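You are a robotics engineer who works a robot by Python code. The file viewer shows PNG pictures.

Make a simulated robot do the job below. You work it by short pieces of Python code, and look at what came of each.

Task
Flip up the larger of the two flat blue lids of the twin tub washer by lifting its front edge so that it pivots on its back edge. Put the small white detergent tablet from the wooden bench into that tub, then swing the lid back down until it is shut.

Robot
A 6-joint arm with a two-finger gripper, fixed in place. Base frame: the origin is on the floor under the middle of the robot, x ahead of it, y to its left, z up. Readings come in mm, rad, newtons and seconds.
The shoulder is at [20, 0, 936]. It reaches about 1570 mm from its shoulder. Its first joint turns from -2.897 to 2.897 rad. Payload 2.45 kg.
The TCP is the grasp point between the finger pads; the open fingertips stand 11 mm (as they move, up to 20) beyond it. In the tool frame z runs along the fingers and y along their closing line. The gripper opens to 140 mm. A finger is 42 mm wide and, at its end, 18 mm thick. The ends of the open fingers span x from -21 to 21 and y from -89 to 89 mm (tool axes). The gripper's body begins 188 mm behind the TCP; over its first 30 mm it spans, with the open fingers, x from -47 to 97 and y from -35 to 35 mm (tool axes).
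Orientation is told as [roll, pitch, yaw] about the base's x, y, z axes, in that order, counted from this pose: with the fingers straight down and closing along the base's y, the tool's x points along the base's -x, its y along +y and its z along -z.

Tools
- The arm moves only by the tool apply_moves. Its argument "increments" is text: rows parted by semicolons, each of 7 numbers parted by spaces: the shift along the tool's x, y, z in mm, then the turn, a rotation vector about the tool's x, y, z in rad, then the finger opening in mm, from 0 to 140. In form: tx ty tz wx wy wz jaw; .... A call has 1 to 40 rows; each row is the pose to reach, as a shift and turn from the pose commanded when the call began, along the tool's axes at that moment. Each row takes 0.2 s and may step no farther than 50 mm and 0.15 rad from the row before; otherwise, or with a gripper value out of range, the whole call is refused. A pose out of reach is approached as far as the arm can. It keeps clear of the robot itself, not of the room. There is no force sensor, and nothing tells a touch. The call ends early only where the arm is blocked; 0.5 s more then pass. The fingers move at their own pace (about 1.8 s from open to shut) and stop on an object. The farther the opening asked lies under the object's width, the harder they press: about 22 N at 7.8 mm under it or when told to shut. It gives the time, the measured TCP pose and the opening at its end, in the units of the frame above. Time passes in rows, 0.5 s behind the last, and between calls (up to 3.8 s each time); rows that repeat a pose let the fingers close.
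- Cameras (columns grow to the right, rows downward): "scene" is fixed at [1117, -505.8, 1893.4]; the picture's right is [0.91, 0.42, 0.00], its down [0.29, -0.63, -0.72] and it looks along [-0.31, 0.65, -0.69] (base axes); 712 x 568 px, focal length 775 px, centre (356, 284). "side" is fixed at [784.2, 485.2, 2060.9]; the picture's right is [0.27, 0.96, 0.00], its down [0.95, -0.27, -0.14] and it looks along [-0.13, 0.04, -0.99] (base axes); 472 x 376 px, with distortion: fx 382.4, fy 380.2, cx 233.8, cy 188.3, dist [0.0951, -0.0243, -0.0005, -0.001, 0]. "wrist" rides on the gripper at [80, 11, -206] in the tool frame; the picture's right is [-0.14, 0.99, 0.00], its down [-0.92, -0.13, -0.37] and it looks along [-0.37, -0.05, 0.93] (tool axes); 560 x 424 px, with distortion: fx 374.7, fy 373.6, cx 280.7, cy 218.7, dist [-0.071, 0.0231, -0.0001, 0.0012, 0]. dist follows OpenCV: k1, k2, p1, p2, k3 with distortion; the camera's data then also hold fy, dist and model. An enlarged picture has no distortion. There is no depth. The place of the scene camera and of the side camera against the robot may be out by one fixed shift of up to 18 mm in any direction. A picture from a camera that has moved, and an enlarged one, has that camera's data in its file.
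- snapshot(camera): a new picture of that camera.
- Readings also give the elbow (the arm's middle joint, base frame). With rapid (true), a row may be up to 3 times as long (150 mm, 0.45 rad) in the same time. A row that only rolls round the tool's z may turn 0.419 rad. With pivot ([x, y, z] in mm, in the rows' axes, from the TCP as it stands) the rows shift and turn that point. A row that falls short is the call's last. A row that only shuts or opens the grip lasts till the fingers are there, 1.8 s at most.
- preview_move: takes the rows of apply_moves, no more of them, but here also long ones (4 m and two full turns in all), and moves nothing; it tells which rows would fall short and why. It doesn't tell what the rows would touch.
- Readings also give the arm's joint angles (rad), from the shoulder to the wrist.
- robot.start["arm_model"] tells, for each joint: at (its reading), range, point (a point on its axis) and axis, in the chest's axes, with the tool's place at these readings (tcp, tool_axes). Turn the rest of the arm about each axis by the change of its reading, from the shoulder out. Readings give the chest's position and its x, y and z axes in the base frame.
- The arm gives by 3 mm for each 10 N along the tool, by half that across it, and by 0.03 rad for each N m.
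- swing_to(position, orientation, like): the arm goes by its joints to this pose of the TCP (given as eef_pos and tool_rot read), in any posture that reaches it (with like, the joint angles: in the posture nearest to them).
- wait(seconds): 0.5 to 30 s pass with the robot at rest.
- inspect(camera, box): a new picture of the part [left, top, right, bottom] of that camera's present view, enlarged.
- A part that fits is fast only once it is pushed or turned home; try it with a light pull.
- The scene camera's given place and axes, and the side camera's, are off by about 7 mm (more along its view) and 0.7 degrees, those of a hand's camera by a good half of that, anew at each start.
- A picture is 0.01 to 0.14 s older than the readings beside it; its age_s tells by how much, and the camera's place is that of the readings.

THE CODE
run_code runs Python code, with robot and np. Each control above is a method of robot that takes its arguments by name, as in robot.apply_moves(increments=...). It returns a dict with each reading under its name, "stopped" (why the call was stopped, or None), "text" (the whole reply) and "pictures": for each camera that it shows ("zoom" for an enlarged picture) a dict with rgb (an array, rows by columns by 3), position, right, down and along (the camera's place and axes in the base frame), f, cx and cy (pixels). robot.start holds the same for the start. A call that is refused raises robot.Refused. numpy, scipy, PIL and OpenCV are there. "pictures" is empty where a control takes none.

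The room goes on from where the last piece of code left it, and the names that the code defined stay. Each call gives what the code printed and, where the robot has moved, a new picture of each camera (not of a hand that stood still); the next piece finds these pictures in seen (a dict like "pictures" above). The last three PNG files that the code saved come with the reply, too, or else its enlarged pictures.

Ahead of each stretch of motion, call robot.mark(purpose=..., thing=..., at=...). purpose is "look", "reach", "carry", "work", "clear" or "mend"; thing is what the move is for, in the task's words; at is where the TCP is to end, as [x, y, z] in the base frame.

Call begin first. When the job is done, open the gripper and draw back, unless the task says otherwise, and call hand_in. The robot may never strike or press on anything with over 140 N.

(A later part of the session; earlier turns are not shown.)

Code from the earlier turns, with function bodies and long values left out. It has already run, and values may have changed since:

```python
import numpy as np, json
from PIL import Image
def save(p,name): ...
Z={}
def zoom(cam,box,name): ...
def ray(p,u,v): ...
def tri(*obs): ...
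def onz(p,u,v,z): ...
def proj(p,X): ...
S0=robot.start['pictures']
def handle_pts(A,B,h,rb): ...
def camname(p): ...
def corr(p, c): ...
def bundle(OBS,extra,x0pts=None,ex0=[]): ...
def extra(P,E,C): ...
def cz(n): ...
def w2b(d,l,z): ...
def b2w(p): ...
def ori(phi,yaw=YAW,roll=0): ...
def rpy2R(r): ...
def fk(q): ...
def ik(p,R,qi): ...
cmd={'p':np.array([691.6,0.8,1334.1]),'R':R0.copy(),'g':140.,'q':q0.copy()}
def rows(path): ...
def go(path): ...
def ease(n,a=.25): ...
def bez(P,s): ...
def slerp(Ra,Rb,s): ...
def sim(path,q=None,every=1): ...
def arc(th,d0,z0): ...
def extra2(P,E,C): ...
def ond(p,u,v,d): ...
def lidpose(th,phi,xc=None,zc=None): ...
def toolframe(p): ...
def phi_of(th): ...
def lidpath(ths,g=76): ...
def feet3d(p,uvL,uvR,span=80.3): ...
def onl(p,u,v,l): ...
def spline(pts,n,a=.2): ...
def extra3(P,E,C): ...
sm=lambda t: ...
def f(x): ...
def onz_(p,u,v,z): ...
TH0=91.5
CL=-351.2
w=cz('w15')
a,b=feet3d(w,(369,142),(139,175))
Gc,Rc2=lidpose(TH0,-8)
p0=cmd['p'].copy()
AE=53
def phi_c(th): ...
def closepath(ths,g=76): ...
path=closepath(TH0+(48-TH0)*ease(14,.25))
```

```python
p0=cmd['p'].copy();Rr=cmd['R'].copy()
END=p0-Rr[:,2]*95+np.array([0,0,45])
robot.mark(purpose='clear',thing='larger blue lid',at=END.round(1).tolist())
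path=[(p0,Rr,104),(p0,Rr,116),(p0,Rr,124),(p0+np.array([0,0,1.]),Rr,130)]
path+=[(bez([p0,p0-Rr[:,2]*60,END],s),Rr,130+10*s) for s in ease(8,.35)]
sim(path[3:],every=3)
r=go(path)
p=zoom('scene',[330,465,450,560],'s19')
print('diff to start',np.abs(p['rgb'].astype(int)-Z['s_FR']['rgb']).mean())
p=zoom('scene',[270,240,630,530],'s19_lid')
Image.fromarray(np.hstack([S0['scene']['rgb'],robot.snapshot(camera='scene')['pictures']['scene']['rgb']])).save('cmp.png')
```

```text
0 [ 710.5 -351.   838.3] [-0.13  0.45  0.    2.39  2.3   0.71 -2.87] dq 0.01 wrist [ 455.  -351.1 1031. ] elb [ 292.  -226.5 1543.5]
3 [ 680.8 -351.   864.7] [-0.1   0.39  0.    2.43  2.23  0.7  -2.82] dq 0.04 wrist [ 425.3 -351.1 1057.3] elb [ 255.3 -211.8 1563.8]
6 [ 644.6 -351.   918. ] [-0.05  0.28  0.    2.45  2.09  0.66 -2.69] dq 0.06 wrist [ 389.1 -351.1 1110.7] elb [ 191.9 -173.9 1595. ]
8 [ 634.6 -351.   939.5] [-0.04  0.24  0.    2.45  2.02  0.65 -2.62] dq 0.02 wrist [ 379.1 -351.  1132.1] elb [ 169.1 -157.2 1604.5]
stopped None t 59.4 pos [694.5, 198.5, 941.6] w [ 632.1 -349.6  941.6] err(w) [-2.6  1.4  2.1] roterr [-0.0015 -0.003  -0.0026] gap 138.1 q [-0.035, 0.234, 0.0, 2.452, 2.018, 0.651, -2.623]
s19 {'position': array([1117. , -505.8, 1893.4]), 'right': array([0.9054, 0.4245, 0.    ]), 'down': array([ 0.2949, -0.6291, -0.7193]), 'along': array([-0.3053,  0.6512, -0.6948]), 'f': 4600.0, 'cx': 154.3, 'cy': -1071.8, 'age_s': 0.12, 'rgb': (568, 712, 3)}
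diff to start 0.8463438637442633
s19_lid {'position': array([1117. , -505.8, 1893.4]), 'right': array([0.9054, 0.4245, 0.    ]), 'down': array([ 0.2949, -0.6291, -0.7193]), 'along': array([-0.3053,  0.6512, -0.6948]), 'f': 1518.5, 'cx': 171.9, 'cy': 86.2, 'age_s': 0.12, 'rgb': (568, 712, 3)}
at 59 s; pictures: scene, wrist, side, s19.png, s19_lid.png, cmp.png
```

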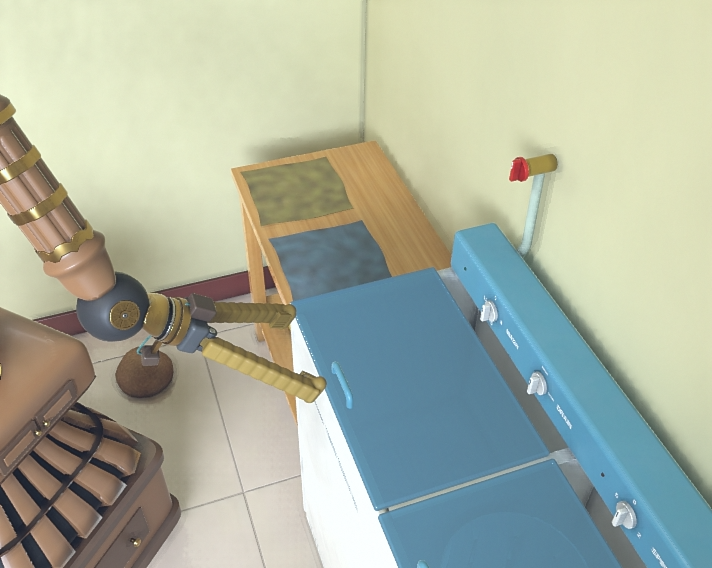

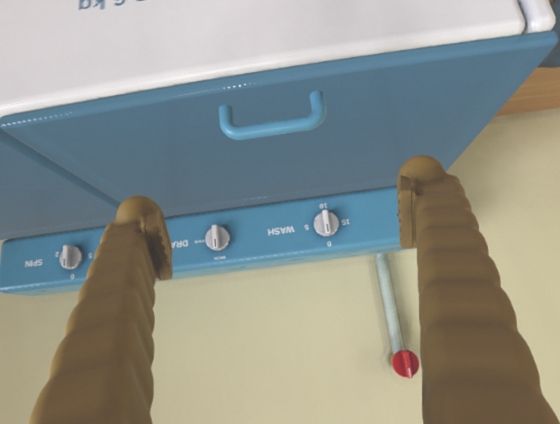

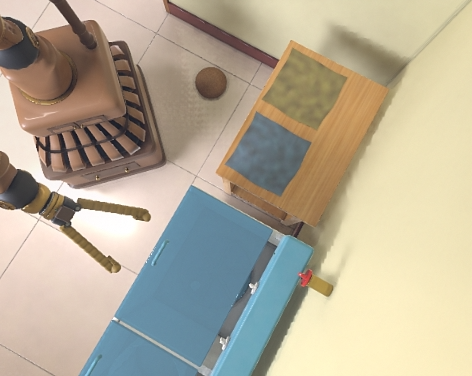

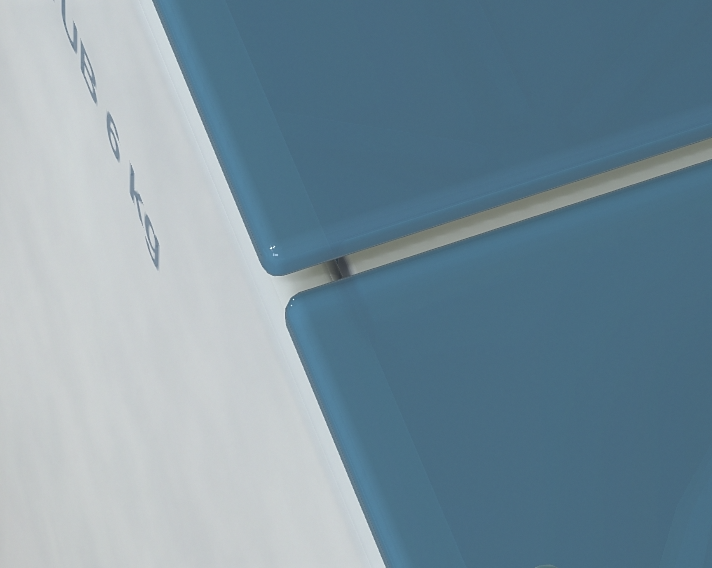

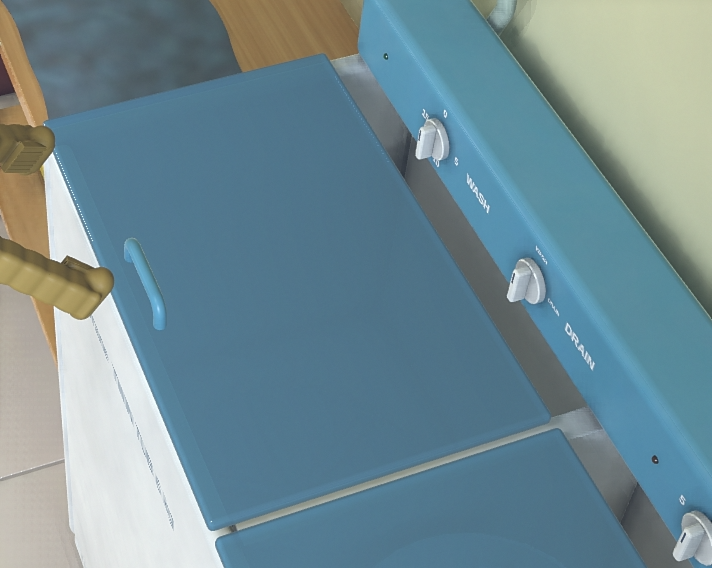

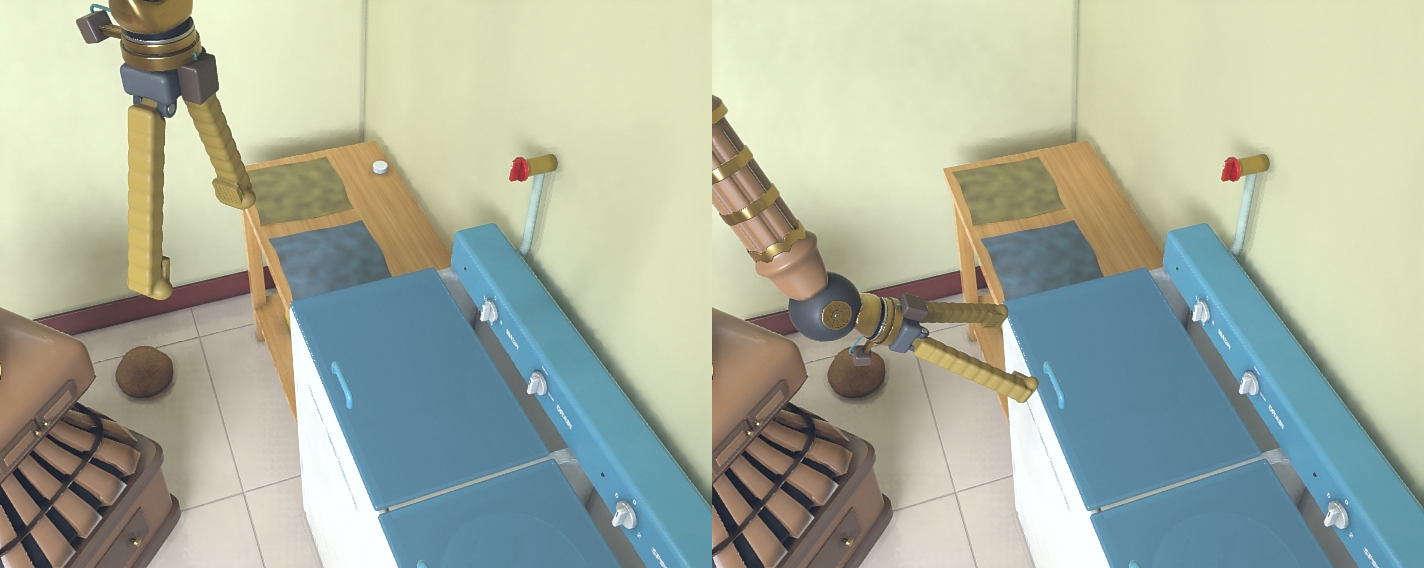

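Request:
hand_in()

```text
Handed in.
```

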